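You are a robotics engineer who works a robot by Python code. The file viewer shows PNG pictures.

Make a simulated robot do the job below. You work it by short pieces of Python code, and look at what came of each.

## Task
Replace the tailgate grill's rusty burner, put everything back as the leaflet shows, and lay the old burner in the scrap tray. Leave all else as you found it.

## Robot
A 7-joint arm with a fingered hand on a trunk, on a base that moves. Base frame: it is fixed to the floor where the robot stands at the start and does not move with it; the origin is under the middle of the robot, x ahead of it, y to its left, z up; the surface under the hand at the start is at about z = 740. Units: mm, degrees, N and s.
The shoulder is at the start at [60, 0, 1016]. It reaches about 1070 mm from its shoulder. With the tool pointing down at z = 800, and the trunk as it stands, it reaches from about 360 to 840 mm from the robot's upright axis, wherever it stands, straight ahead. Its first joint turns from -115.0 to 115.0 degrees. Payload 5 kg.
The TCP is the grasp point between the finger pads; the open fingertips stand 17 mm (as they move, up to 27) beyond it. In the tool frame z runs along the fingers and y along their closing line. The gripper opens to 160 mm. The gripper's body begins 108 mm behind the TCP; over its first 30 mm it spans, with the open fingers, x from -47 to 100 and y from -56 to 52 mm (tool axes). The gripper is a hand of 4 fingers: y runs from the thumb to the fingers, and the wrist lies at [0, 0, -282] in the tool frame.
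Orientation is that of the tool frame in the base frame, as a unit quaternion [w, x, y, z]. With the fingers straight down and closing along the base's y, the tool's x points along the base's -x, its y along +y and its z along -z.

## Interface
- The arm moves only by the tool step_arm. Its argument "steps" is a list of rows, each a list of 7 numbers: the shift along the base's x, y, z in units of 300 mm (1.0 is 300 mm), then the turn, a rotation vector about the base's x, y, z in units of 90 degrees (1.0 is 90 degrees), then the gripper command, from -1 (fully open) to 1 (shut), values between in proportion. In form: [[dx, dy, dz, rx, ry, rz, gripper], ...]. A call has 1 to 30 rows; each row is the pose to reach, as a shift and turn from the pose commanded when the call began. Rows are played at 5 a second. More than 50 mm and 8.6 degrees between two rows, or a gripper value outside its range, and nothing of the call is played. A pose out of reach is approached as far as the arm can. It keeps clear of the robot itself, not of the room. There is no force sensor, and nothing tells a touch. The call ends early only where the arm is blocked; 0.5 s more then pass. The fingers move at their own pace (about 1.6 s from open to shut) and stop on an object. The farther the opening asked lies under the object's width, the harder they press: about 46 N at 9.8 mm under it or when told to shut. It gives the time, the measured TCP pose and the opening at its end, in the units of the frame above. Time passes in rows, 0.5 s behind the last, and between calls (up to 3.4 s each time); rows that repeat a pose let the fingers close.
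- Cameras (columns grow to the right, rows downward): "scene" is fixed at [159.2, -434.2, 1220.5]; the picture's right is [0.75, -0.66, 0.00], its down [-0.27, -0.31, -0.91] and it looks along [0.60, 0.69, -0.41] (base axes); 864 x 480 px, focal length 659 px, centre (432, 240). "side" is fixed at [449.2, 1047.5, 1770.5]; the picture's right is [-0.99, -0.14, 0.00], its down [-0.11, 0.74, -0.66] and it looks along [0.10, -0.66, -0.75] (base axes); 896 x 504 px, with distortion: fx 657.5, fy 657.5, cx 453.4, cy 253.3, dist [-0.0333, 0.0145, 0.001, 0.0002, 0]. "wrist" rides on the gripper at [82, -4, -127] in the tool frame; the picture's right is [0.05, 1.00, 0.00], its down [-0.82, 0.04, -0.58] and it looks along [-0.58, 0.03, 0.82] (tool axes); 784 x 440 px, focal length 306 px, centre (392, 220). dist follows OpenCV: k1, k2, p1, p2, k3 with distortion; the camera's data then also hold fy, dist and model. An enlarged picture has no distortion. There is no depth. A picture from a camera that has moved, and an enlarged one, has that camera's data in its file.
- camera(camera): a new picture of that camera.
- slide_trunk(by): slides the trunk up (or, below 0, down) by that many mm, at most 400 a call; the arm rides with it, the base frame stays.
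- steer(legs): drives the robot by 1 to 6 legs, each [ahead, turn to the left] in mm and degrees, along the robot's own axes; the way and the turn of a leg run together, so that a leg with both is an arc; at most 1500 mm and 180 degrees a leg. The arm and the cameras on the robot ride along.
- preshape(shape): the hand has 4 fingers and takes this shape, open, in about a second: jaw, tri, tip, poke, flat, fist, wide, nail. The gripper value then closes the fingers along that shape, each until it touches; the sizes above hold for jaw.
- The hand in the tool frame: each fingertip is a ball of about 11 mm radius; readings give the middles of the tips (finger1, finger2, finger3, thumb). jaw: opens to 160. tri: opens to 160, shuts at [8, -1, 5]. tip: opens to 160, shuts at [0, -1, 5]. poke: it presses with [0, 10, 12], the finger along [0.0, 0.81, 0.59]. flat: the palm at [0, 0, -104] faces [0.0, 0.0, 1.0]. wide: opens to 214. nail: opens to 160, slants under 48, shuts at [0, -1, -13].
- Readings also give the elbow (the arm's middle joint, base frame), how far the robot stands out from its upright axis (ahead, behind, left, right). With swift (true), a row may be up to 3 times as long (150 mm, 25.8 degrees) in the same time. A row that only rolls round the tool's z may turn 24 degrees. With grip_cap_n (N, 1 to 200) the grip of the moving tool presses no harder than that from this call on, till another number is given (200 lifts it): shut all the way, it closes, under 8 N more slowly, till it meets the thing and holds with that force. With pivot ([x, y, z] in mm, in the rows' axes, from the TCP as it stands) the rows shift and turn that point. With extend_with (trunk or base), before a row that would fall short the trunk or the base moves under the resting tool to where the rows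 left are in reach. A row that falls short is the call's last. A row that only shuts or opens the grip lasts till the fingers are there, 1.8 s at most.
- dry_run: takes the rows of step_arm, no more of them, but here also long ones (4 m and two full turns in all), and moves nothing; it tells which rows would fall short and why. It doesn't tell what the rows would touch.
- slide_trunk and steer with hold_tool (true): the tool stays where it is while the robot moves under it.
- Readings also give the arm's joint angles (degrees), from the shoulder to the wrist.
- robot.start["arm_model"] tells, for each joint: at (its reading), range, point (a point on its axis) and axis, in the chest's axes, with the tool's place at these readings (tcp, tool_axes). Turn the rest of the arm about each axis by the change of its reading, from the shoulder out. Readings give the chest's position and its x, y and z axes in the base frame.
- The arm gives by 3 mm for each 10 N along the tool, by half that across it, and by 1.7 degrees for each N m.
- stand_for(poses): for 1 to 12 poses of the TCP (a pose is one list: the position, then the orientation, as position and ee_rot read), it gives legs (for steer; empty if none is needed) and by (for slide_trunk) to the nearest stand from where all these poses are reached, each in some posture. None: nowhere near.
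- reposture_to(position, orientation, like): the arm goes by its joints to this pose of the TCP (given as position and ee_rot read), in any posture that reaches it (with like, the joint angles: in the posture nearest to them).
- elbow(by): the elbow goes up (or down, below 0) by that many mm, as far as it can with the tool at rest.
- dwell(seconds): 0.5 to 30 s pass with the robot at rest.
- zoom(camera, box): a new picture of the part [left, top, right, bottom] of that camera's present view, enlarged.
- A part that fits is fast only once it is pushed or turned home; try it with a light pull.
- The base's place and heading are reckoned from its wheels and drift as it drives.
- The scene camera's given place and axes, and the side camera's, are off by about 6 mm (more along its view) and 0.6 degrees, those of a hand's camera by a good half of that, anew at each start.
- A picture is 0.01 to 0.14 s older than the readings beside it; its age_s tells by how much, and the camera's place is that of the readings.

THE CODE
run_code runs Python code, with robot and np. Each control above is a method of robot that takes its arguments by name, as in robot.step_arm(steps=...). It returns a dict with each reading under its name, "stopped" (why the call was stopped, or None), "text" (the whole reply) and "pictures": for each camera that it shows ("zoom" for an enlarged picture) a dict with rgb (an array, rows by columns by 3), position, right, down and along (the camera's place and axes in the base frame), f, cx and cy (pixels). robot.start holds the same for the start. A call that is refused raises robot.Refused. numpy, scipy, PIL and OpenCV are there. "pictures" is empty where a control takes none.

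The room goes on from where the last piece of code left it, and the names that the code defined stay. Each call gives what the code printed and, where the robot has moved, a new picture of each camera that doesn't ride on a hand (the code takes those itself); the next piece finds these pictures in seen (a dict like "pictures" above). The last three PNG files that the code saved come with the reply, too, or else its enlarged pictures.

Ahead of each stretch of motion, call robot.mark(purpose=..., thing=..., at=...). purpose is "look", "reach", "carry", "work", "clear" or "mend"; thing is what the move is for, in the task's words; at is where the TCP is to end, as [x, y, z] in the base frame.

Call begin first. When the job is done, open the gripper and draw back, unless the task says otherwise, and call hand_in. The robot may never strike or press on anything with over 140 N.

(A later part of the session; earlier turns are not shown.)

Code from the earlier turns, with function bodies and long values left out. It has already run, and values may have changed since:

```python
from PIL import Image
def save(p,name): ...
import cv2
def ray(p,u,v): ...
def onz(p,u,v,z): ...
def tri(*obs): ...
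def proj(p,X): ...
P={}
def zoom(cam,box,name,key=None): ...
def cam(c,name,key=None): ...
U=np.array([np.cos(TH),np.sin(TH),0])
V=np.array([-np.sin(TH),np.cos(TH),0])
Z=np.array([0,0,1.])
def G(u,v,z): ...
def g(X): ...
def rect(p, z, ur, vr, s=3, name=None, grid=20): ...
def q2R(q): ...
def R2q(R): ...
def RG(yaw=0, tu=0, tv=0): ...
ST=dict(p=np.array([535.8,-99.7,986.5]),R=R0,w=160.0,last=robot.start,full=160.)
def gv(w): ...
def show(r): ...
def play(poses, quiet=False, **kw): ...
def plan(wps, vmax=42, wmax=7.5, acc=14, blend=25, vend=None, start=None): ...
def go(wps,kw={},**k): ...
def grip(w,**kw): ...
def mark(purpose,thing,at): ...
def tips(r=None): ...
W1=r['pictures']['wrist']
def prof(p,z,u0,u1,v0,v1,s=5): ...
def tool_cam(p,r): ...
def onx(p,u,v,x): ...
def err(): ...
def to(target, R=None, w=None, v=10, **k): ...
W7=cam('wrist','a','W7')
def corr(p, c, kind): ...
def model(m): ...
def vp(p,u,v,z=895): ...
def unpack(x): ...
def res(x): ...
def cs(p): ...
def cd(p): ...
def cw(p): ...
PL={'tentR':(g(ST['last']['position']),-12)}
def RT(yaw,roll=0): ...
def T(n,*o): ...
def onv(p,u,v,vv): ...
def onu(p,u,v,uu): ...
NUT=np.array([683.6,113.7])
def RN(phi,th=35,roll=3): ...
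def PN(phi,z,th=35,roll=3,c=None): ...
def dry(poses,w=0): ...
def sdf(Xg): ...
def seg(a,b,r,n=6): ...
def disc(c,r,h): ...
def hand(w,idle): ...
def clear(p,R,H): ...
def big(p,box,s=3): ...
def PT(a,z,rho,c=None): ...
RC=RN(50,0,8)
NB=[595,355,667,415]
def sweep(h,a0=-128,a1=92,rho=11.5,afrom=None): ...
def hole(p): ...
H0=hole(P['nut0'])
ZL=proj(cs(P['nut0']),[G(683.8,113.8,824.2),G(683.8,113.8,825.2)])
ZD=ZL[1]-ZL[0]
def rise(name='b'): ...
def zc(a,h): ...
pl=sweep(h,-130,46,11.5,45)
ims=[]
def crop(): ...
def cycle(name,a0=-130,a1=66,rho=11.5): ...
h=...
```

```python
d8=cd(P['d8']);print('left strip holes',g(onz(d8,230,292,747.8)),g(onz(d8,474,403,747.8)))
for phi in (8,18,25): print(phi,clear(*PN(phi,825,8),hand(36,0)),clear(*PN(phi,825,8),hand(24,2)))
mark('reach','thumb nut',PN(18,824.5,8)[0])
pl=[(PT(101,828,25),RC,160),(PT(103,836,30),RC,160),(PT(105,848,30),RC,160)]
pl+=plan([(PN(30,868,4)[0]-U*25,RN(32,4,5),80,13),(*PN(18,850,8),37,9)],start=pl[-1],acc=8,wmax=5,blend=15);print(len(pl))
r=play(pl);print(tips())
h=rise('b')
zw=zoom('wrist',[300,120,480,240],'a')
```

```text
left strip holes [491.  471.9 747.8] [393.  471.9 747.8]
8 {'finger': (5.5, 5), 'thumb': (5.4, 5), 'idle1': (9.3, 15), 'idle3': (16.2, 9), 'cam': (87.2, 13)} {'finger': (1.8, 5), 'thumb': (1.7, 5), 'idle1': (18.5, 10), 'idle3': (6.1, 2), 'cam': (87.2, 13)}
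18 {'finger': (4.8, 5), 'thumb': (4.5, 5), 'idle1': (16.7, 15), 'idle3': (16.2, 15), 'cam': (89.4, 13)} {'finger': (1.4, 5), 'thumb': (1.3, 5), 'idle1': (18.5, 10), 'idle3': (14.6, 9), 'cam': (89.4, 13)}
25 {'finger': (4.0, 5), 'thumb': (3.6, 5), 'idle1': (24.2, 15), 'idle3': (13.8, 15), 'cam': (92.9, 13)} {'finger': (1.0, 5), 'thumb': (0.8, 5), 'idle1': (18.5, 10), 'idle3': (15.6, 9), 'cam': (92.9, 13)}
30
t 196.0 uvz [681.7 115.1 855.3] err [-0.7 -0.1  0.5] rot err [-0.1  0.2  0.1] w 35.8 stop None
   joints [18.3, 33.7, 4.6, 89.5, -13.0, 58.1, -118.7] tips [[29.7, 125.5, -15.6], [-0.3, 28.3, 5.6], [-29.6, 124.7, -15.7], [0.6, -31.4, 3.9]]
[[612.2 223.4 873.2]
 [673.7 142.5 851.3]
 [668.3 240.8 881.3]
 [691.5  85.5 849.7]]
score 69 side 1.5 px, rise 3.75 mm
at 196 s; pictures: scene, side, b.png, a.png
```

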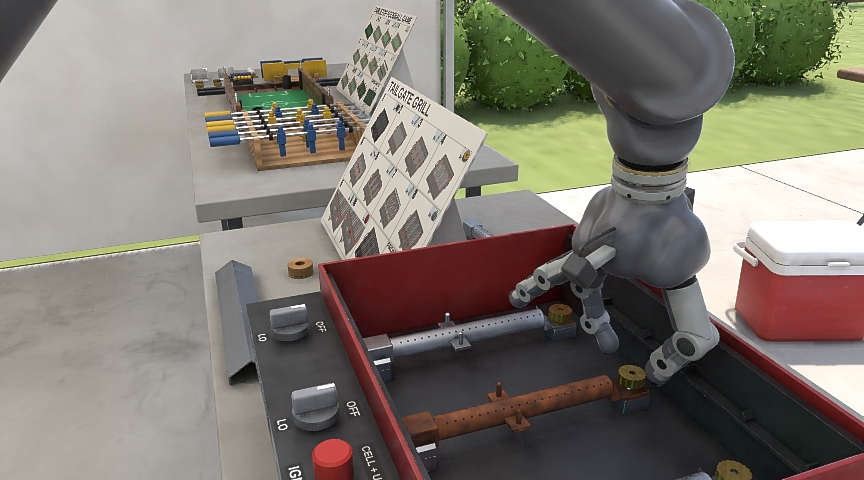

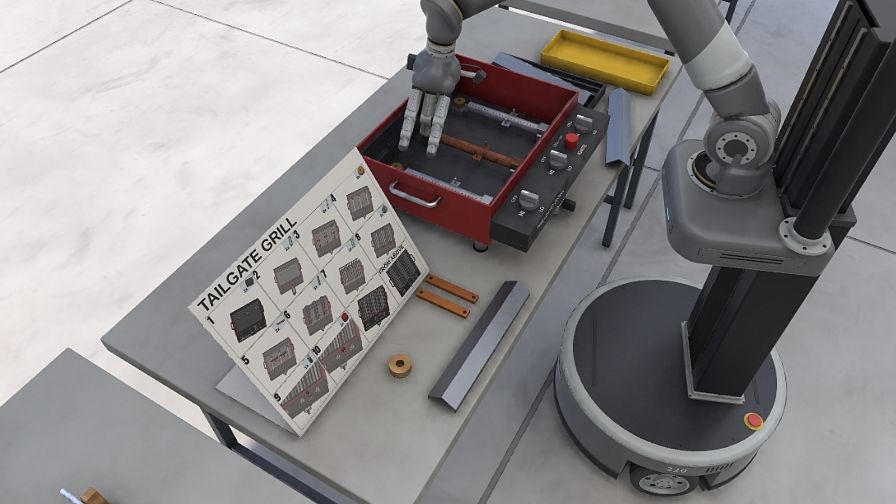

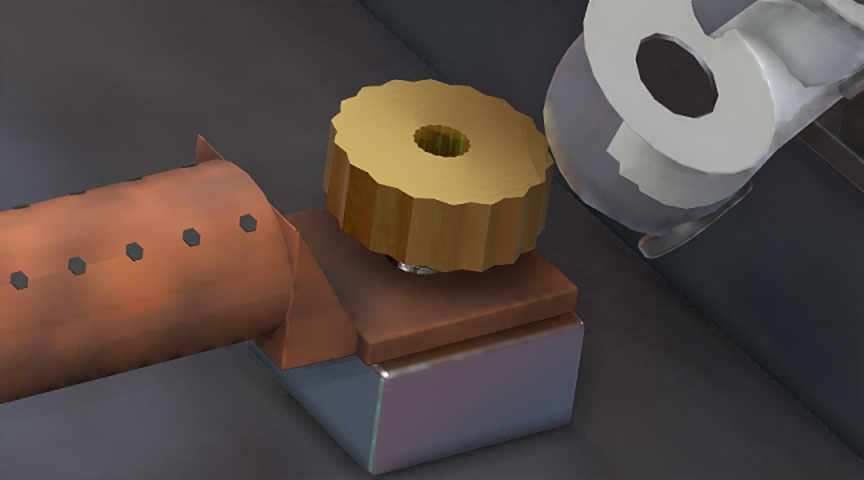

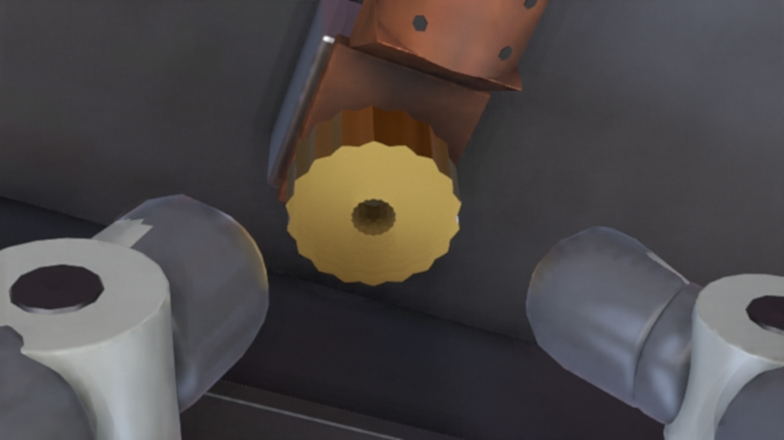

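```python
print('nut by wrist',g(onz(cw(zw),374,217,828)))
e=err();p,R=PN(14,825,8)
r=go([(p-e,R,36,9)]);print(tips())
r=play([(ST['p'],ST['R'],10)],grip_cap_n=20);print(tips())
zoom('wrist',[300,140,480,260],'a')
mark('work','thumb nut',PN(22,833,8)[0])
pl=[(PN(f,z,8)[0]-e,PN(f,z,8)[1],10) for f,z in ((17,825.5),(21,827),(24,829),(24,831),(24,833))]
r=play(pl);print(tips())
zoom('scene',NB,'b')
zoom('wrist',[300,140,480,260],'c')
```

```text
nut by wrist [684.9 113.  828. ]
t 197.0 uvz [682.6 113.8 830.8] err [-0.6 -1.5  1.6] rot err [0.  0.  0.1] w 36.1 stop None
   joints [17.3, 35.4, 3.5, 90.7, -11.8, 54.4, -113.5] tips [[29.7, 125.5, -15.6], [-0.3, 28.3, 5.6], [-29.6, 124.7, -15.7], [0.6, -31.4, 3.9]]
[[620.9 226.7 848.7]
 [676.5 141.7 826.8]
 [678.  240.2 857. ]
 [690.4  83.7 825.2]]
t 198.1 uvz [683.  112.5 829.9] err [-0.2 -2.8  0.7] rot err [0.  0.1 0.1] w 21.7 stop None
   joints [17.4, 35.5, 3.5, 90.7, -11.8, 54.3, -113.6] tips [[29.9, 112.9, -4.8], [-0.3, 18.8, 5.5], [-30.3, 112.0, -4.9], [-0.4, -22.3, 4.6]]
[[625.6 214.  836.5]
 [679.3 131.2 825.5]
 [683.6 227.7 844.8]
 [689.6  91.4 824.2]]
t 199.6 uvz [681.4 114.1 837.8] err [-1.6 -1.   0.6] rot err [ 0.1 -0.1 -0.2] w 20.1 stop None
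   joints [20.2, 35.2, 6.7, 89.9, -13.1, 56.2, -123.7] tips [[30.1, 94.6, 4.6], [0.2, 18.5, 5.3], [-29.3, 95.1, 4.3], [-0.4, -22.3, 4.6]]
[[615.8 188.6 834. ]
 [674.1 131.4 833.5]
 [669.3 212.8 842.7]
 [691.4  94.4 832.1]]
at 200 s; pictures: scene, side, a.png, b.png, c.png
```

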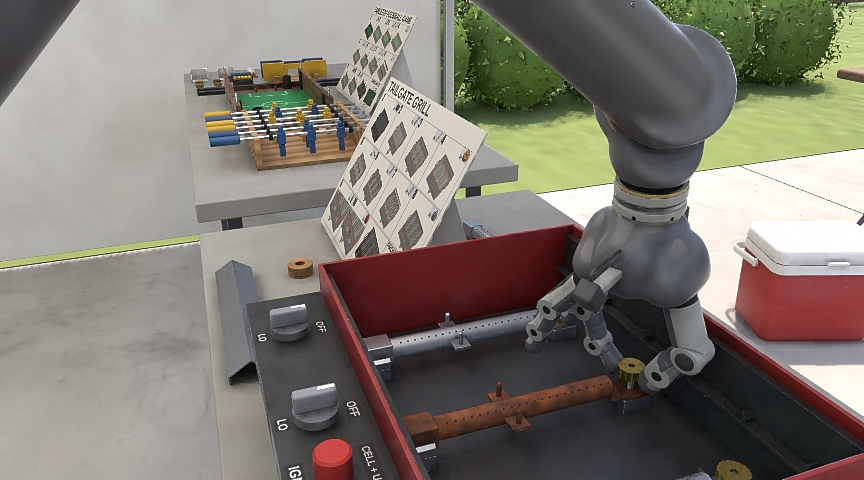

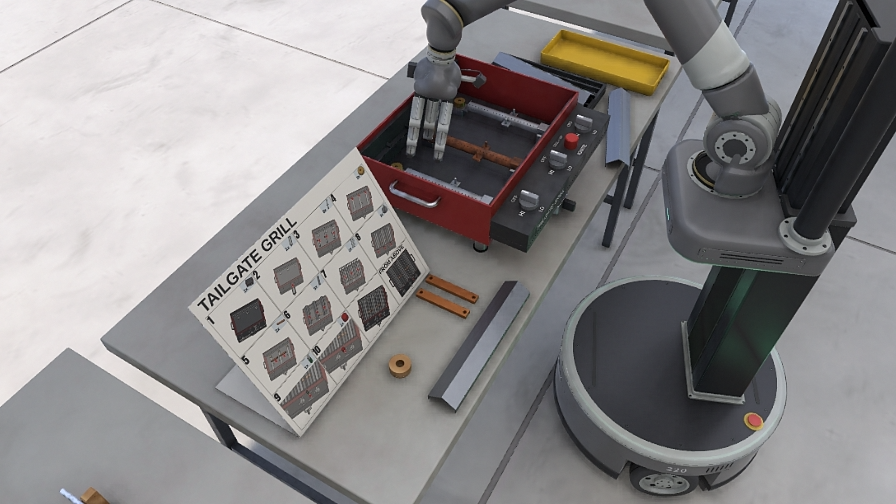

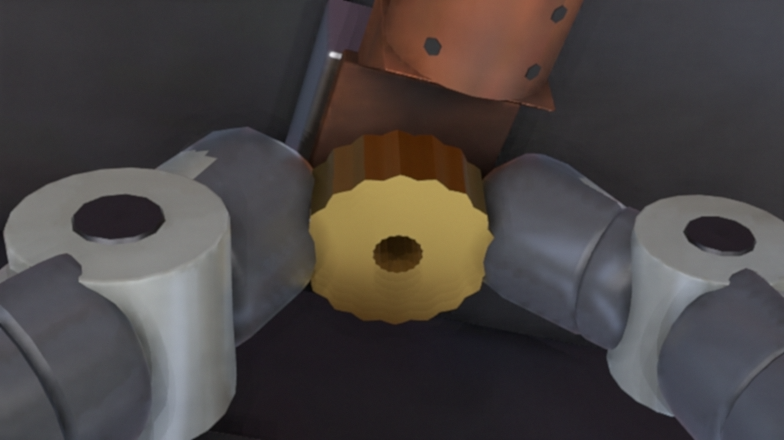

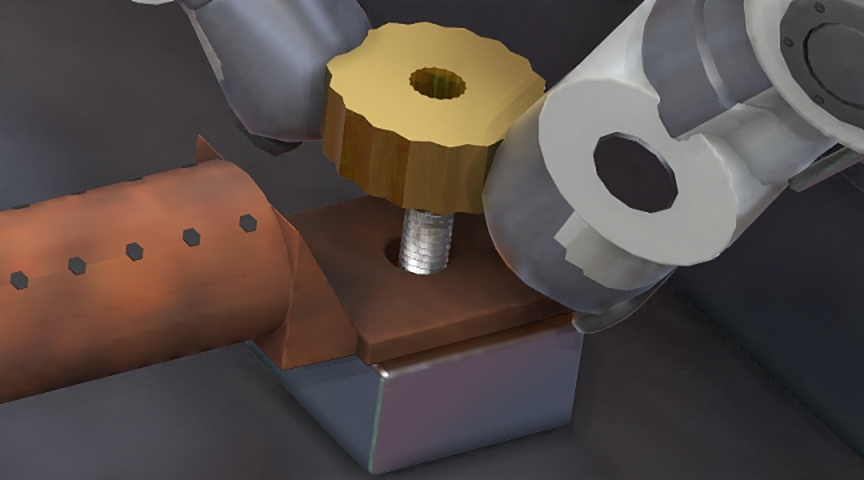

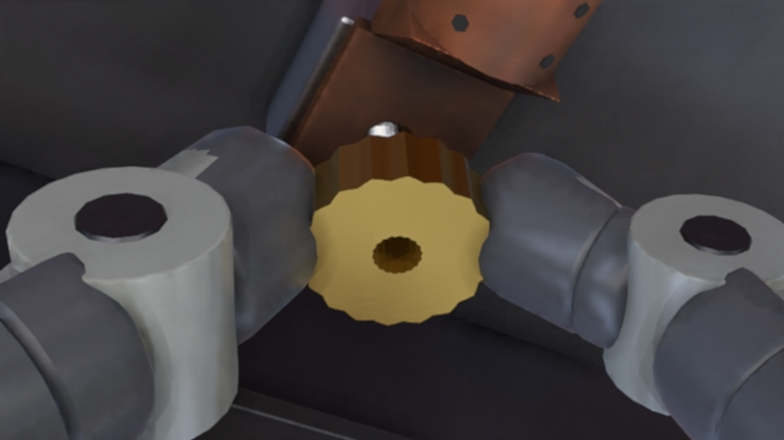

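```python
mark('carry','thumb nut',PN(14,755.5,8,c=(442,474))[0])
pa,Ra=PN(14,755,8,c=(442,474))
pl=plan([(ST['p']+Z*30-U*6,None,None,14),(G(640,130,940),RN(14,8),None,30),(G(pa@U,pa@V,935),Ra,None,42),(pa+Z*18,None,None,34),(pa,None,None,6)],acc=11,blend=30)
print(len(pl));r=play(pl);print(tips())
zoom('wrist',[300,140,480,260],'a')
zoom('side',[380,240,540,330],'b')
```

```text
25
t 205.1 uvz [441.2 475.7 760.8] err [0.2 0.1 1. ] rot err [-0.1  0.  -0.1] w 20.1 stop None
   joints [-22.2, 36.7, 9.1, 101.4, -23.9, 40.3, -53.4] tips [[30.3, 94.0, 4.9], [0.1, 20.1, 6.1], [-30.3, 93.6, 5.7], [-0.4, -22.3, 4.6]]
[[389.4 559.8 756.5]
 [436.8 495.6 755.8]
 [447.8 573.9 764.1]
 [447.6 454.6 755.2]]
at 205 s; pictures: scene, side, a.png, b.png
```

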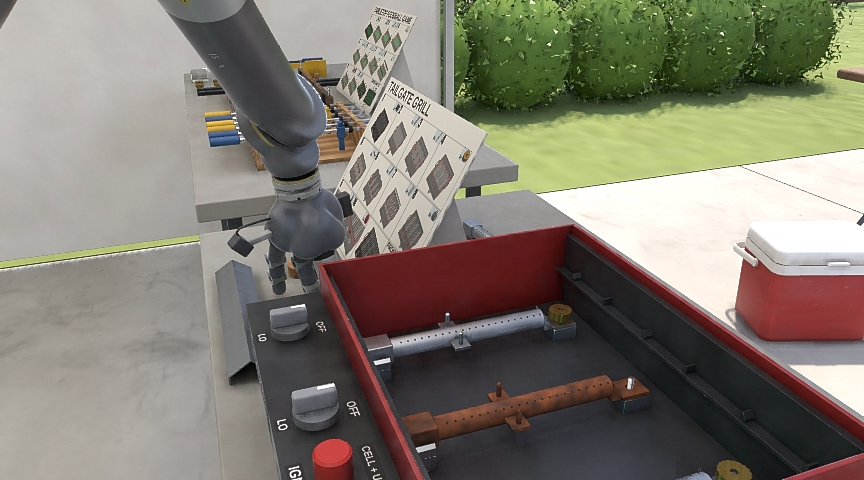

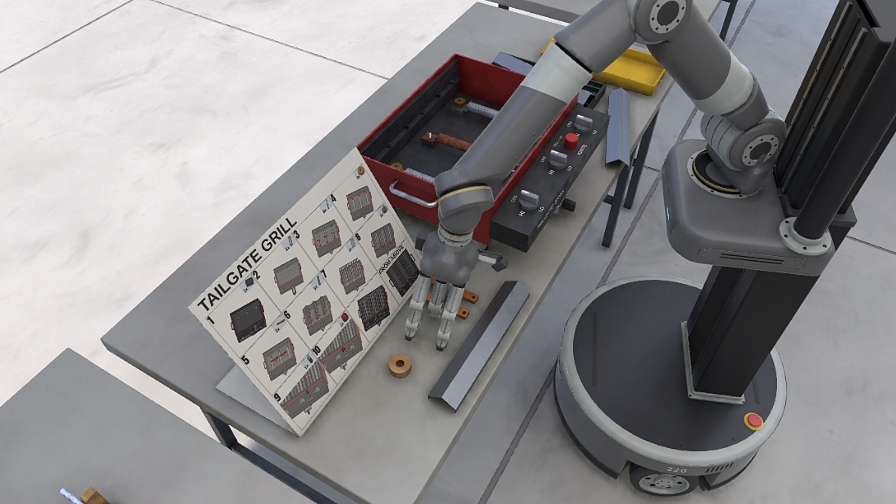

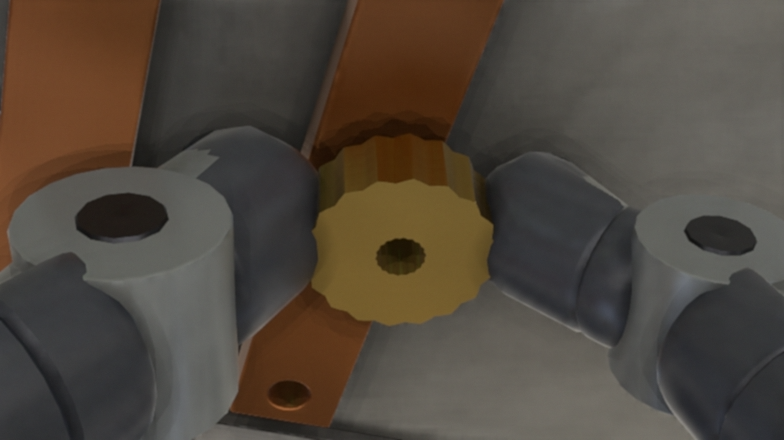

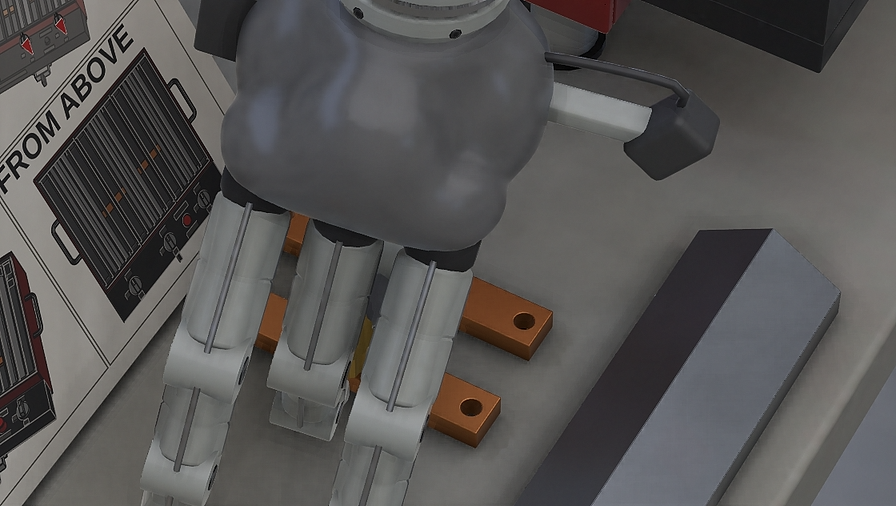

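```python
PL['nut']=g(ST['last']['position'])
mark('clear','thumb nut',ST['p']+Z*40)
grip(32,quiet=True)
zoom('wrist',[300,140,480,260],'c')
mark('reach','rusty burner',G(603,114.5,827))
r=go([(ST['p']+Z*25,None,32,10),(G(441,470,900),None,40),(G(470,360,950),RT(8,2),80),(G(603,114.5,930),RT(0,2),140)],blend=45)
r=robot.preshape(shape='jaw');ST['w']=160;ST['last']=r
pl=plan([(G(603,114.5,850),None,34,9)],acc=6)
pl=[(p,R,max(34,160-(i+1)*18)) for i,(p,R,w) in enumerate(pl)];print(len(pl))
r=play(pl);print(tips())
W15=cam('wrist','a','W15')
zoom('scene',[390,330,670,480],'b')
```

```text
t 210.1 uvz [601.9 114.8 929.3] err [-1.1  0.3 -0.7] rot err [0.3 0.1 0.1] w 133.5 stop None
   joints [14.1, 22.7, 1.5, 94.9, -18.4, 73.2, -102.7] tips [[30.6, 114.7, -7.6], [0.3, 79.5, 6.9], [-28.8, 124.0, -15.6], [0.5, -82.2, 4.0]]
10
t 213.5 uvz [601.8 115.1 850.1] err [-1.2  0.6  0.1] rot err [ 0.3 -0.   0.1] w 39.8 stop None
   joints [12.6, 27.9, -0.4, 99.5, -13.4, 61.2, -100.1] tips [[29.1, 27.1, 6.1], [0.0, 26.4, 6.5], [-30.1, 26.9, 6.1], [0.2, -34.7, 4.0]]
[[572.6 142.4 845.1]
 [601.8 141.8 844.7]
 [631.9 142.3 845.1]
 [601.6  80.6 844.7]]
at 213 s; pictures: scene, side, c.png, a.png, b.png
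```

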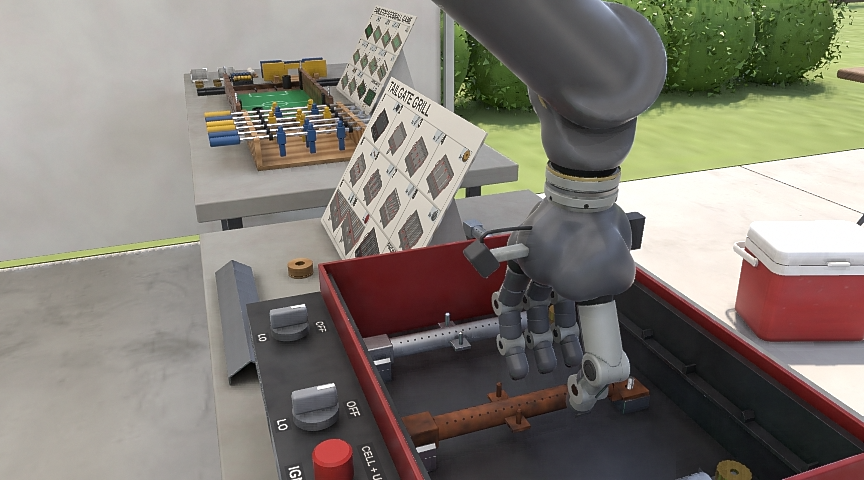

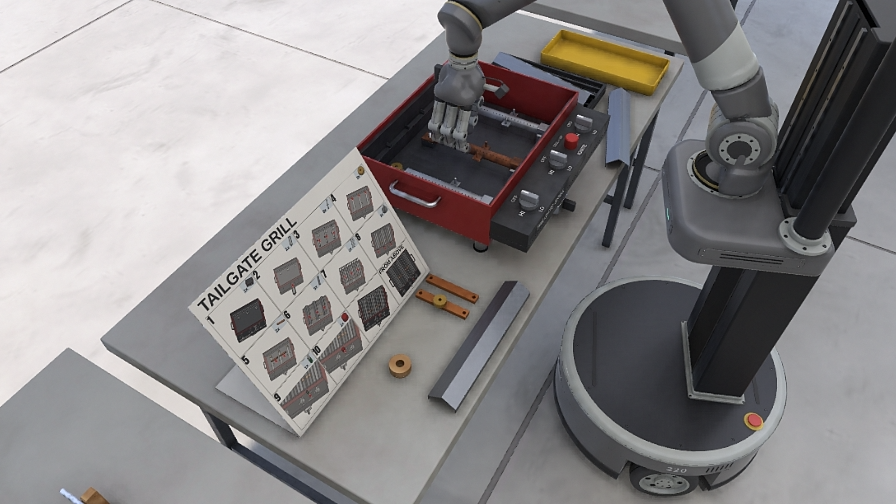

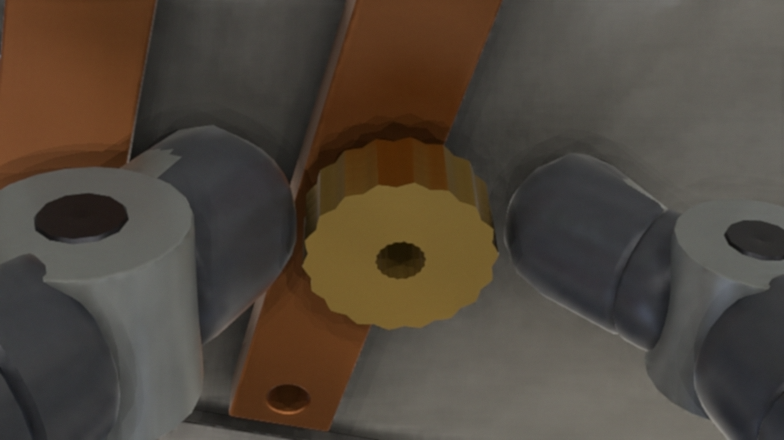

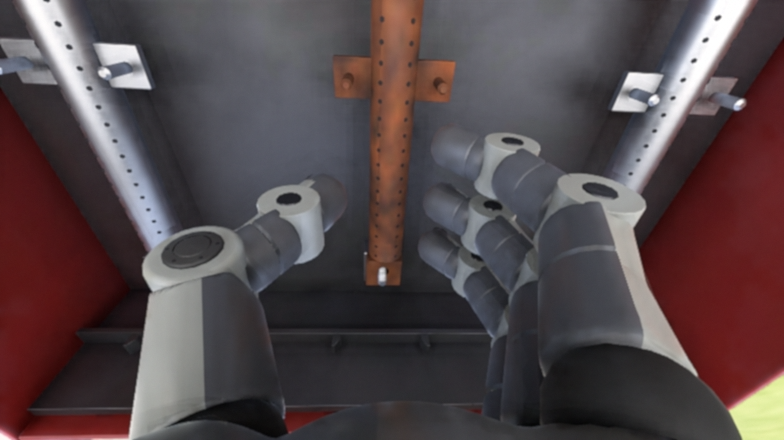

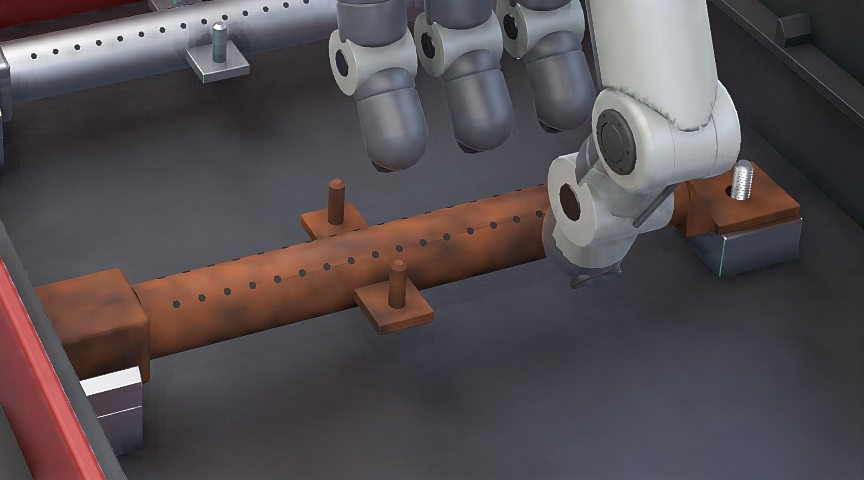

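```python
r=to(G(602,115,826),v=10);print(tips())
r=play([(ST['p'],ST['R'],5)],grip_cap_n=35);print(tips())
PL['old_from']=g(r['position']);W16=cam('wrist','a','W16')
mark('carry','rusty burner',G(501,-470,762))
r=go([(ST['p']+Z*18,None,None,5)]);print(tips())
W17=cam('wrist','c','W17')
zoom('scene',[390,330,670,480],'b')
```

```text
t 214.6 uvz [602.  116.3 826. ] err [-1.2  1.9  0.1] rot err [0.3 0.1 0.1] w 35.1 stop None
   joints [12.7, 29.9, -0.2, 100.3, -12.4, 57.9, -99.0] tips [[29.8, 27.7, 6.8], [0.7, 27.8, 6.2], [-30.1, 26.9, 6.1], [0.4, -30.0, 4.1]]
[[572.1 144.2 820.4]
 [601.2 144.3 820.9]
 [632.  143.4 820.9]
 [601.6  86.5 820.7]]
t 215.7 uvz [602.6 113.8 824.7] err [-0.6 -0.6 -1.2] rot err [ 0.2  0.1 -0. ] w 20.2 stop None
   joints [12.8, 30.0, -0.3, 100.4, -12.3, 57.8, -99.1] tips [[30.1, 18.6, 6.5], [0.4, 19.2, 5.1], [-30.3, 19.2, 5.0], [-0.2, -19.2, 2.6]]
[[572.5 132.7 819. ]
 [602.2 133.2 820.3]
 [632.9 133.2 820.4]
 [602.8  94.7 821.4]]
t 216.9 uvz [602.8 115.3 841. ] err [-0.4  0.9 -2.9] rot err [ 0.4 -0.1  0.1] w 19.6 stop None
   joints [12.7, 28.5, -0.2, 99.8, -13.1, 59.9, -99.5] tips [[30.1, 18.6, 6.5], [0.4, 19.2, 5.1], [-30.3, 19.2, 5.0], [-0.2, -19.2, 2.6]]
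[[572.7 134.1 835.2]
 [602.4 134.7 836.7]
 [633.1 134.7 836.9]
 [603.   96.2 837.6]]
at 217 s; pictures: scene, side, a.png, c.png, b.png
```

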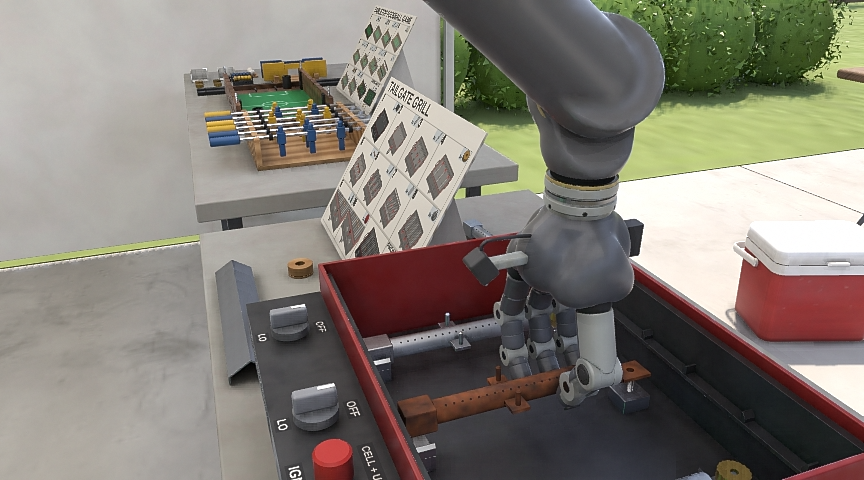

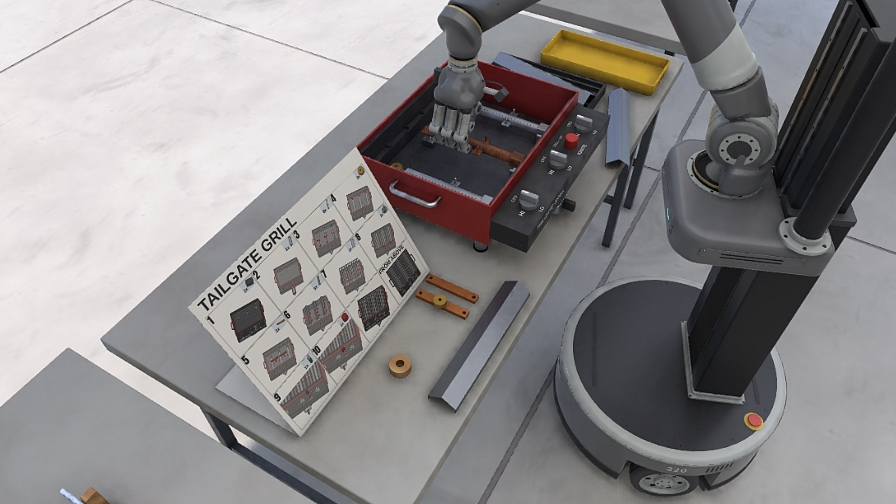

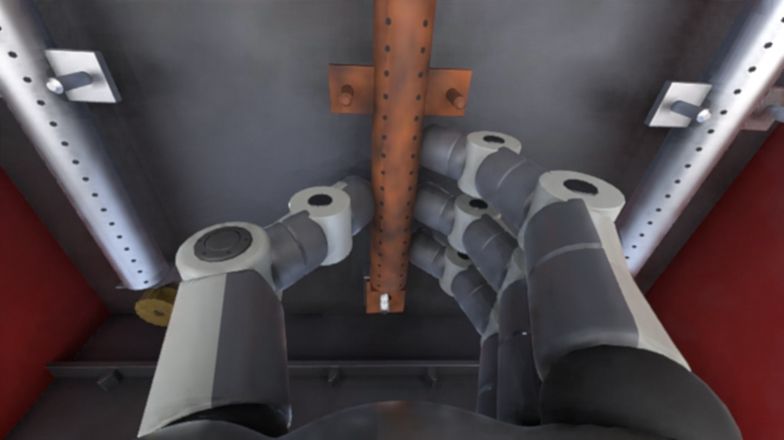

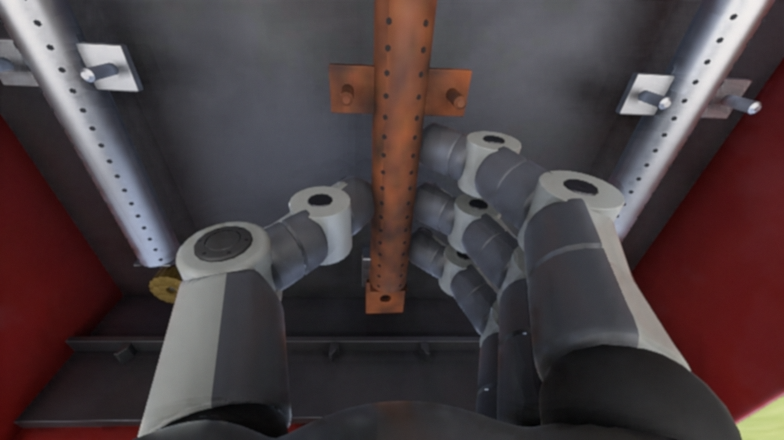

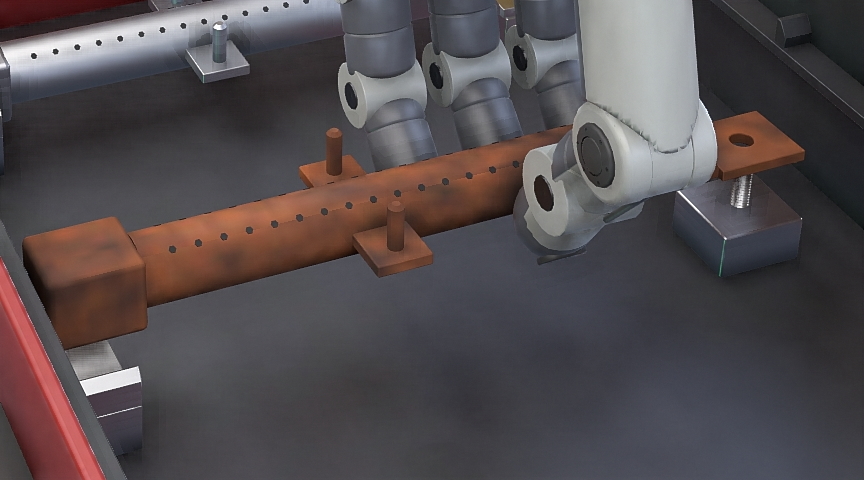

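```python
pl=plan([(G(606,115,940),None,None,22),(G(502,-468,935),None,None,46),(G(502,-470,785),None,None,36),(G(502,-470,762),None,None,7)],acc=12,blend=35)
print(len(pl));r=play(pl);print(tips())
cam('wrist','a')
zoom('side',[525,10,695,106],'b')
zoom('scene',[380,380,500,470],'c','cradle')
```

```text
27
t 222.7 uvz [ 500.7 -470.1  762.4] err [-1.3 -0.1  0.4] rot err [-0.   0.   0.2] w 19.5 stop None
   joints [63.8, 50.6, -10.0, 74.0, -7.8, 67.8, -163.5] tips [[29.9, 17.6, 5.9], [0.4, 19.2, 5.1], [-30.3, 18.7, 5.5], [-0.2, -19.2, 2.6]]
[[ 470.7 -452.4  757.1]
 [ 500.2 -450.8  758. ]
 [ 530.9 -451.2  757.5]
 [ 500.9 -489.2  759.1]]
at 223 s; pictures: scene, side, a.png, b.png, c.png
```

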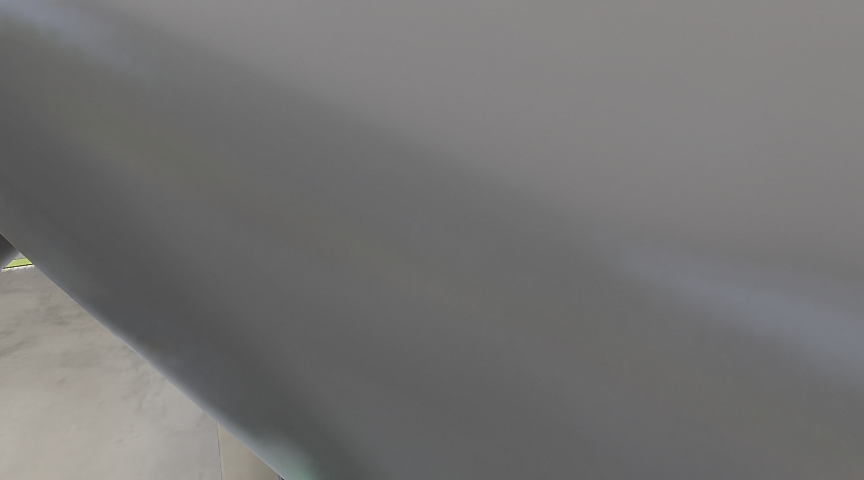

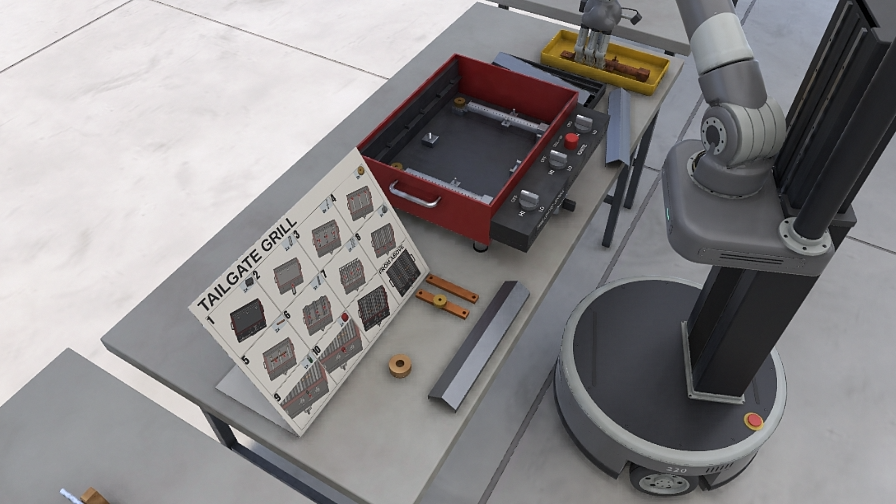

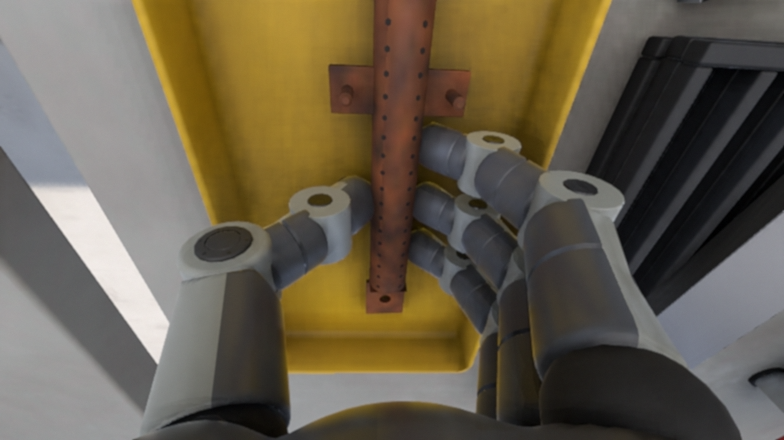

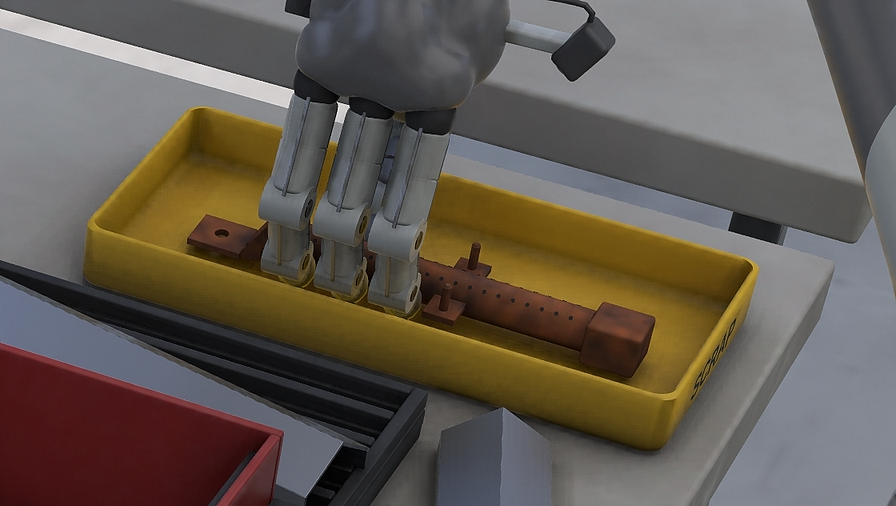

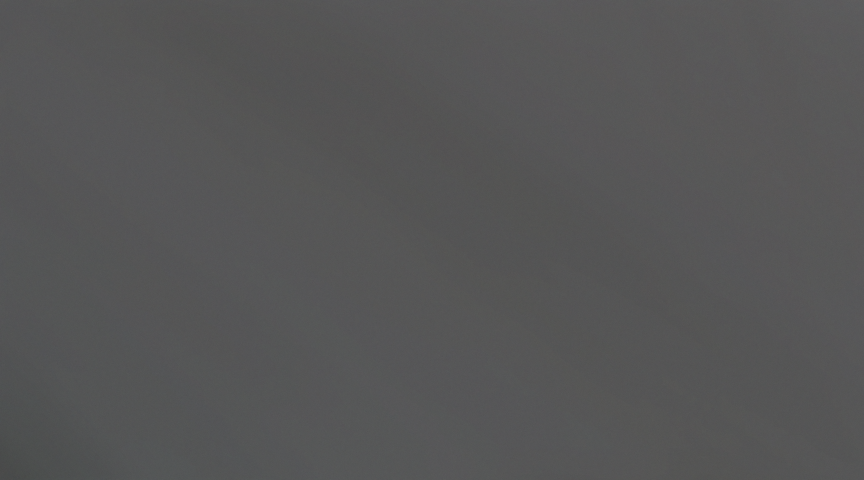

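```python
mark('clear','rusty burner',G(502,-470,860))
grip(36,quiet=True)
D2=seen['side']
for u,v in [(682,322),(688,395),(745,402)]:
    print('column foot',[onz(cd(D2),u,v,z) for z in (200,280)])
for u,v in [(560,400),(600,290),(700,490)]:
    print('base rim',[onz(cd(D2),u,v,z) for z in (200,280)])
print('chest', [onz(cd(D2),u,v,z) for u,v in [(663,165),(668,225),(690,258),(800,275)] for z in (800,880)])
pins=[g(onz(cw(W1),u,v,765.3)) for u,v in [(754.6,259.4),(735,282)]];print(pins)
print(robot.stand_for(poses=[[*G(768,540,760),*R2q(RT(-84,2))],[*G(768,540,900),*R2q(RT(-84,2))]])['text'])
A=cv2.resize(W7['rgb'][60:380,500:784],None,fx=2.2,fy=2.2,interpolation=cv2.INTER_CUBIC)
Image.fromarray(A).save('a.png')
zoom('side',[190,330,320,445],'b')
zoom('side',[540,130,896,504],'c')
```

```text
column foot [array([ -47.6, -160.2,  200. ]), array([-22.2, -98.6, 280. ])]
column foot [array([-43.5,  82.4, 200. ]), array([-18.2, 131.6, 280. ])]
column foot [array([-192.8,   82.8,  200. ]), array([-160. ,  131.9,  280. ])]
base rim [array([296.3, 145.2, 200. ]), array([304.1, 191.1, 280. ])]
base rim [array([ 189.8, -246.6,  200. ]), array([ 203.1, -180.6,  280. ])]
base rim [array([-49.6, 343.2, 200. ]), array([-24.1, 379. , 280. ])]
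chest [array([ 148.2, -131.6,  800. ]), array([173.2, -34.2, 880. ]), array([150.8,  57.3, 800. ]), array([175.6, 139.1, 880. ]), array([114.5, 142.7, 800. ]), array([142.3, 217.4, 880. ]), array([-92. , 156.7, 800. ]), array([-47.1, 230.3, 880. ])]
[array([742.2, 590.7, 765.3]), array([783.7, 595.1, 765.3])]
legs: [[0.0, 33.7], [270.4, 0.0], [0.0, -33.7]]
by: 100.0
at 224 s; pictures: scene, side, a.png, b.png, c.png
```

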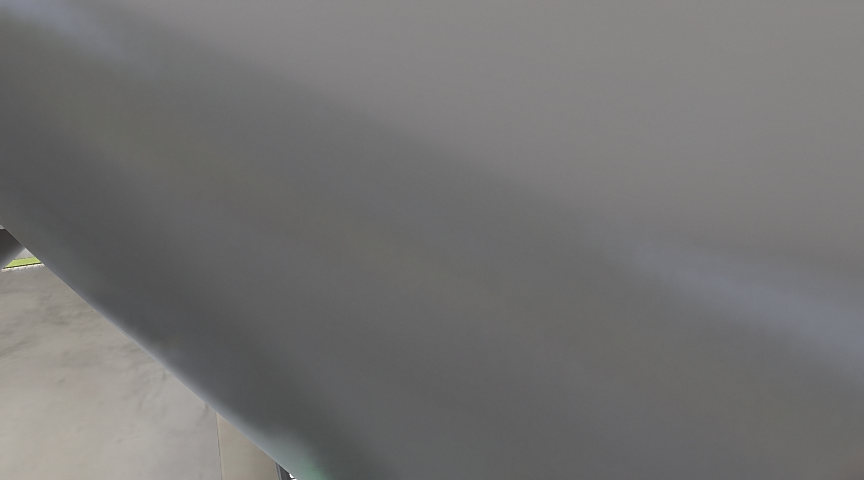

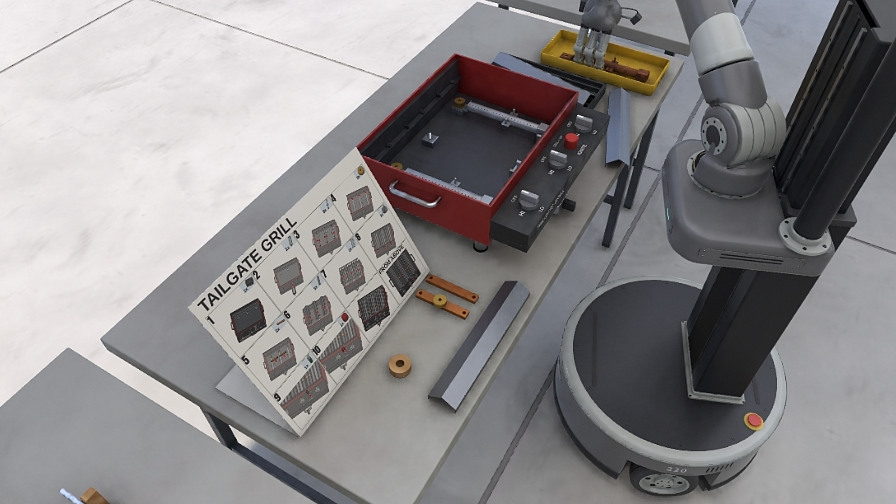

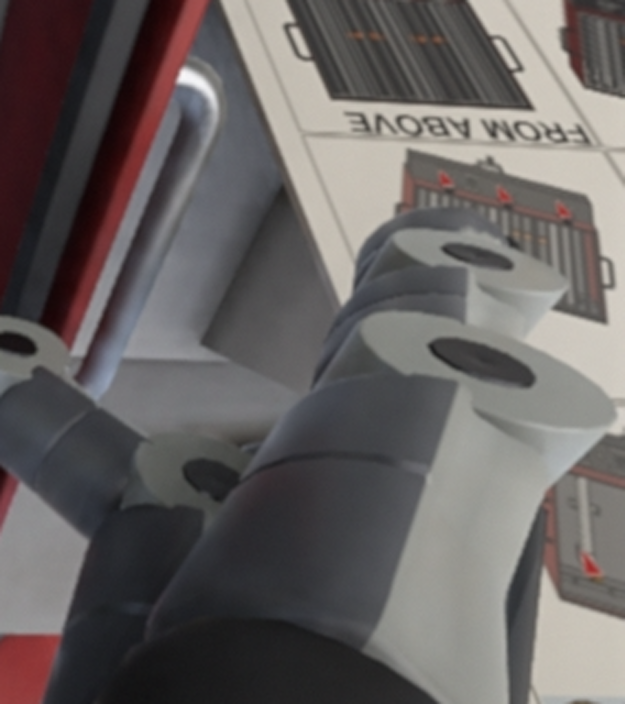

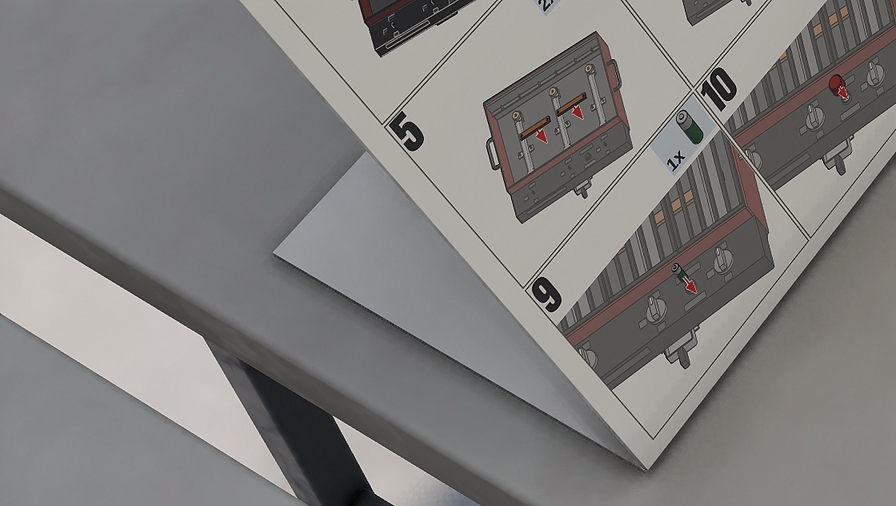

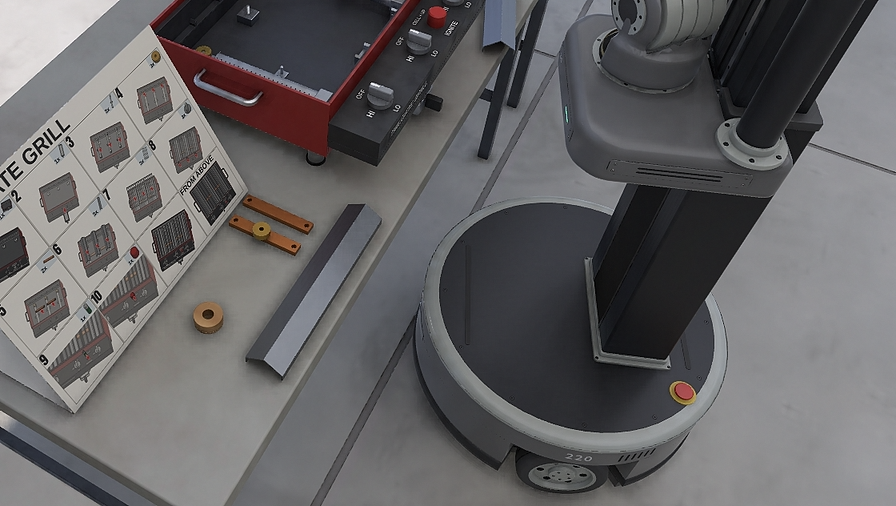

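```python
print('fin foot',g(onz(cw(W7),592,217,743)))
def sync(r,e=None):
    ST['last']=r;ST['p']=np.array(r['position'],float)-(0 if e is None else e);ST['R']=q2R(r['ee_rot']) if e is None else ST['R']
e=err()
r=robot.slide_trunk(by=150);sync(r,e);show(r);print(r['chest position'],r['robot x, y, heading'])
zoom('side',[540,60,896,300],'c')
```

```text
fin foot [685.6 493.8 743. ]
t 226.4 uvz [ 500.7 -468.9  911.4] err [-1.4  0.7  1.8] rot err [0.1 0.  0.1] w 36.9 stop None
   joints [63.4, 50.8, -10.6, 73.9, -7.4, 67.9, -163.7] tips [[29.8, 27.6, 6.6], [-0.4, 28.3, 5.9], [-29.8, 28.7, 6.4], [-0.4, -30.2, 4.2]]
[-0.3, -1.0, 1166.1] [-1.5, -1.3, -0.1]
at 226 s; pictures: scene, side, c.png
```

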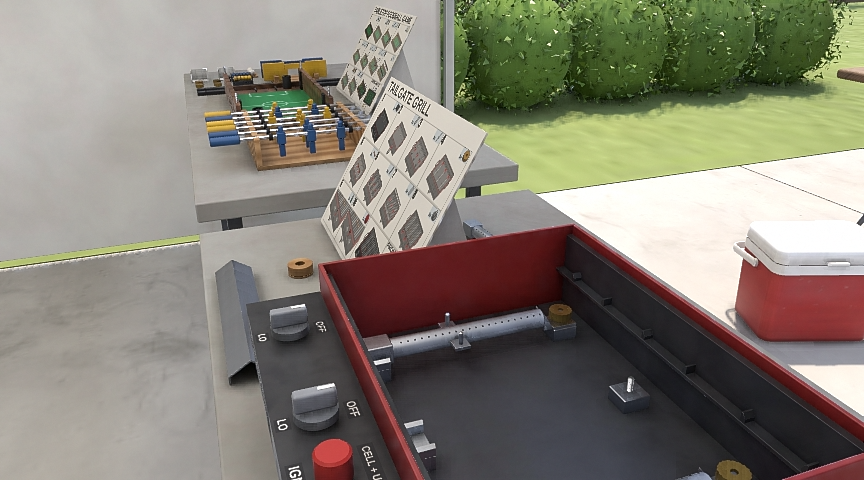

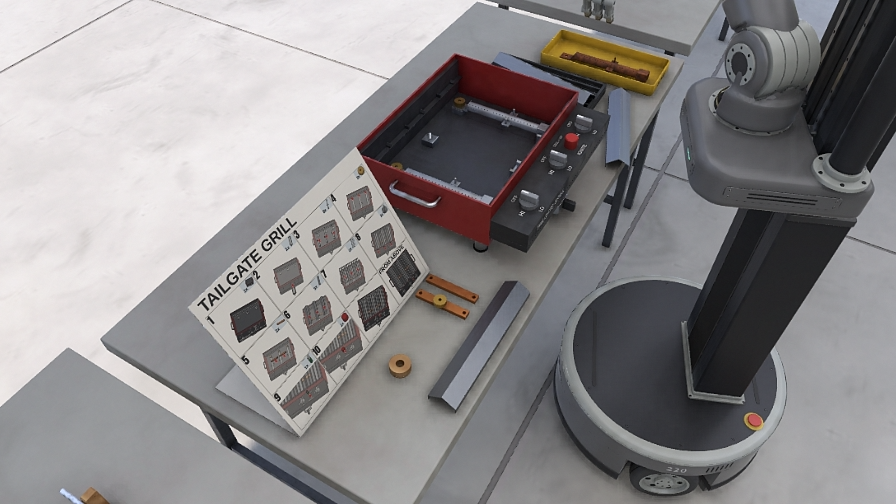

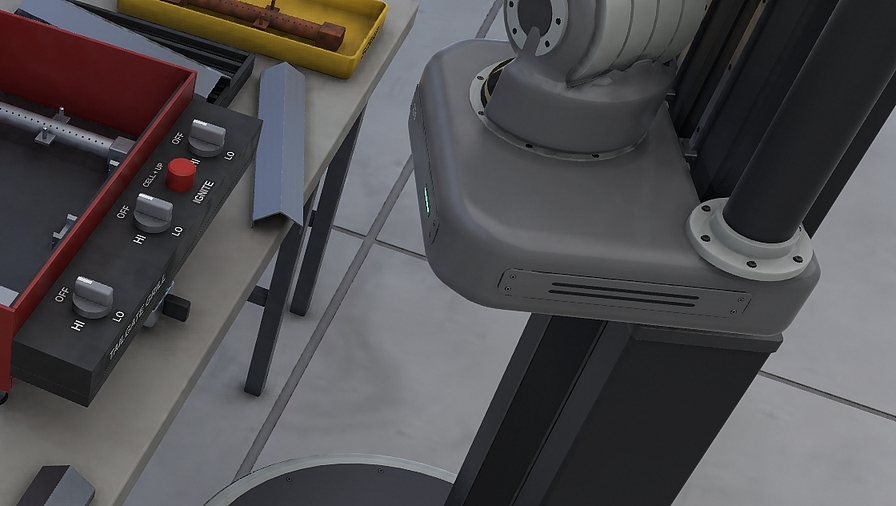

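```python
D3=seen['side'];q=cd(D3);q2=dict(q);q2['position']=q['position']-Z*150
led=tri((cd(D2),668,214),(q2,689,156));print('lamp (trunk low)',led)
cor=tri((cd(D2),694,260),(q2,718,204));print('lower left edge (trunk low)',cor)
zoom('scene',[380,390,500,480],'c','cradle')
if cor[0][2]+150>900:
    mark('reach','new burner',G(768,540,760))
    e=err();r=robot.steer(legs=[[170,0]]);print(r['text']);sync(r,e)
```

```text
lamp (trunk low) (array([160.4,  69.2, 841.7]), [1.1, 1.1])
lower left edge (trunk low) (array([112.3, 162.4, 816.4]), [0.7, 0.7])
t: 227.9
position: [459.2, -622.2, 911.9]
ee_rot: [0.003, 0.185, 0.983, 0.018]
gripper_width: 36.9
shape: jaw
fingertips: [[29.8, 27.6, 6.6], [-0.4, 28.3, 5.9], [-29.8, 28.7, 6.4], [-0.4, -30.2, 4.2]]
joint angles: [63.4, 50.8, -10.7, 73.9, -7.4, 68.0, -163.7]
elbow: [368.1, -294.6, 1378.9]
trunk travel left (down, up): [-775.0, 215.0]
robot x, y, heading: [165.1, -2.4, -0.0]
stands out: [361.0, 302.0, 345.0, 705.0]
chest position: [165.9, -0.8, 1165.3]
chest axes: [[1.0, -0.0018, 0.001], [0.0018, 1.0, 0.0002], [-0.001, -0.0002, 1.0]]
at 228 s; pictures: scene, side, c.png
```

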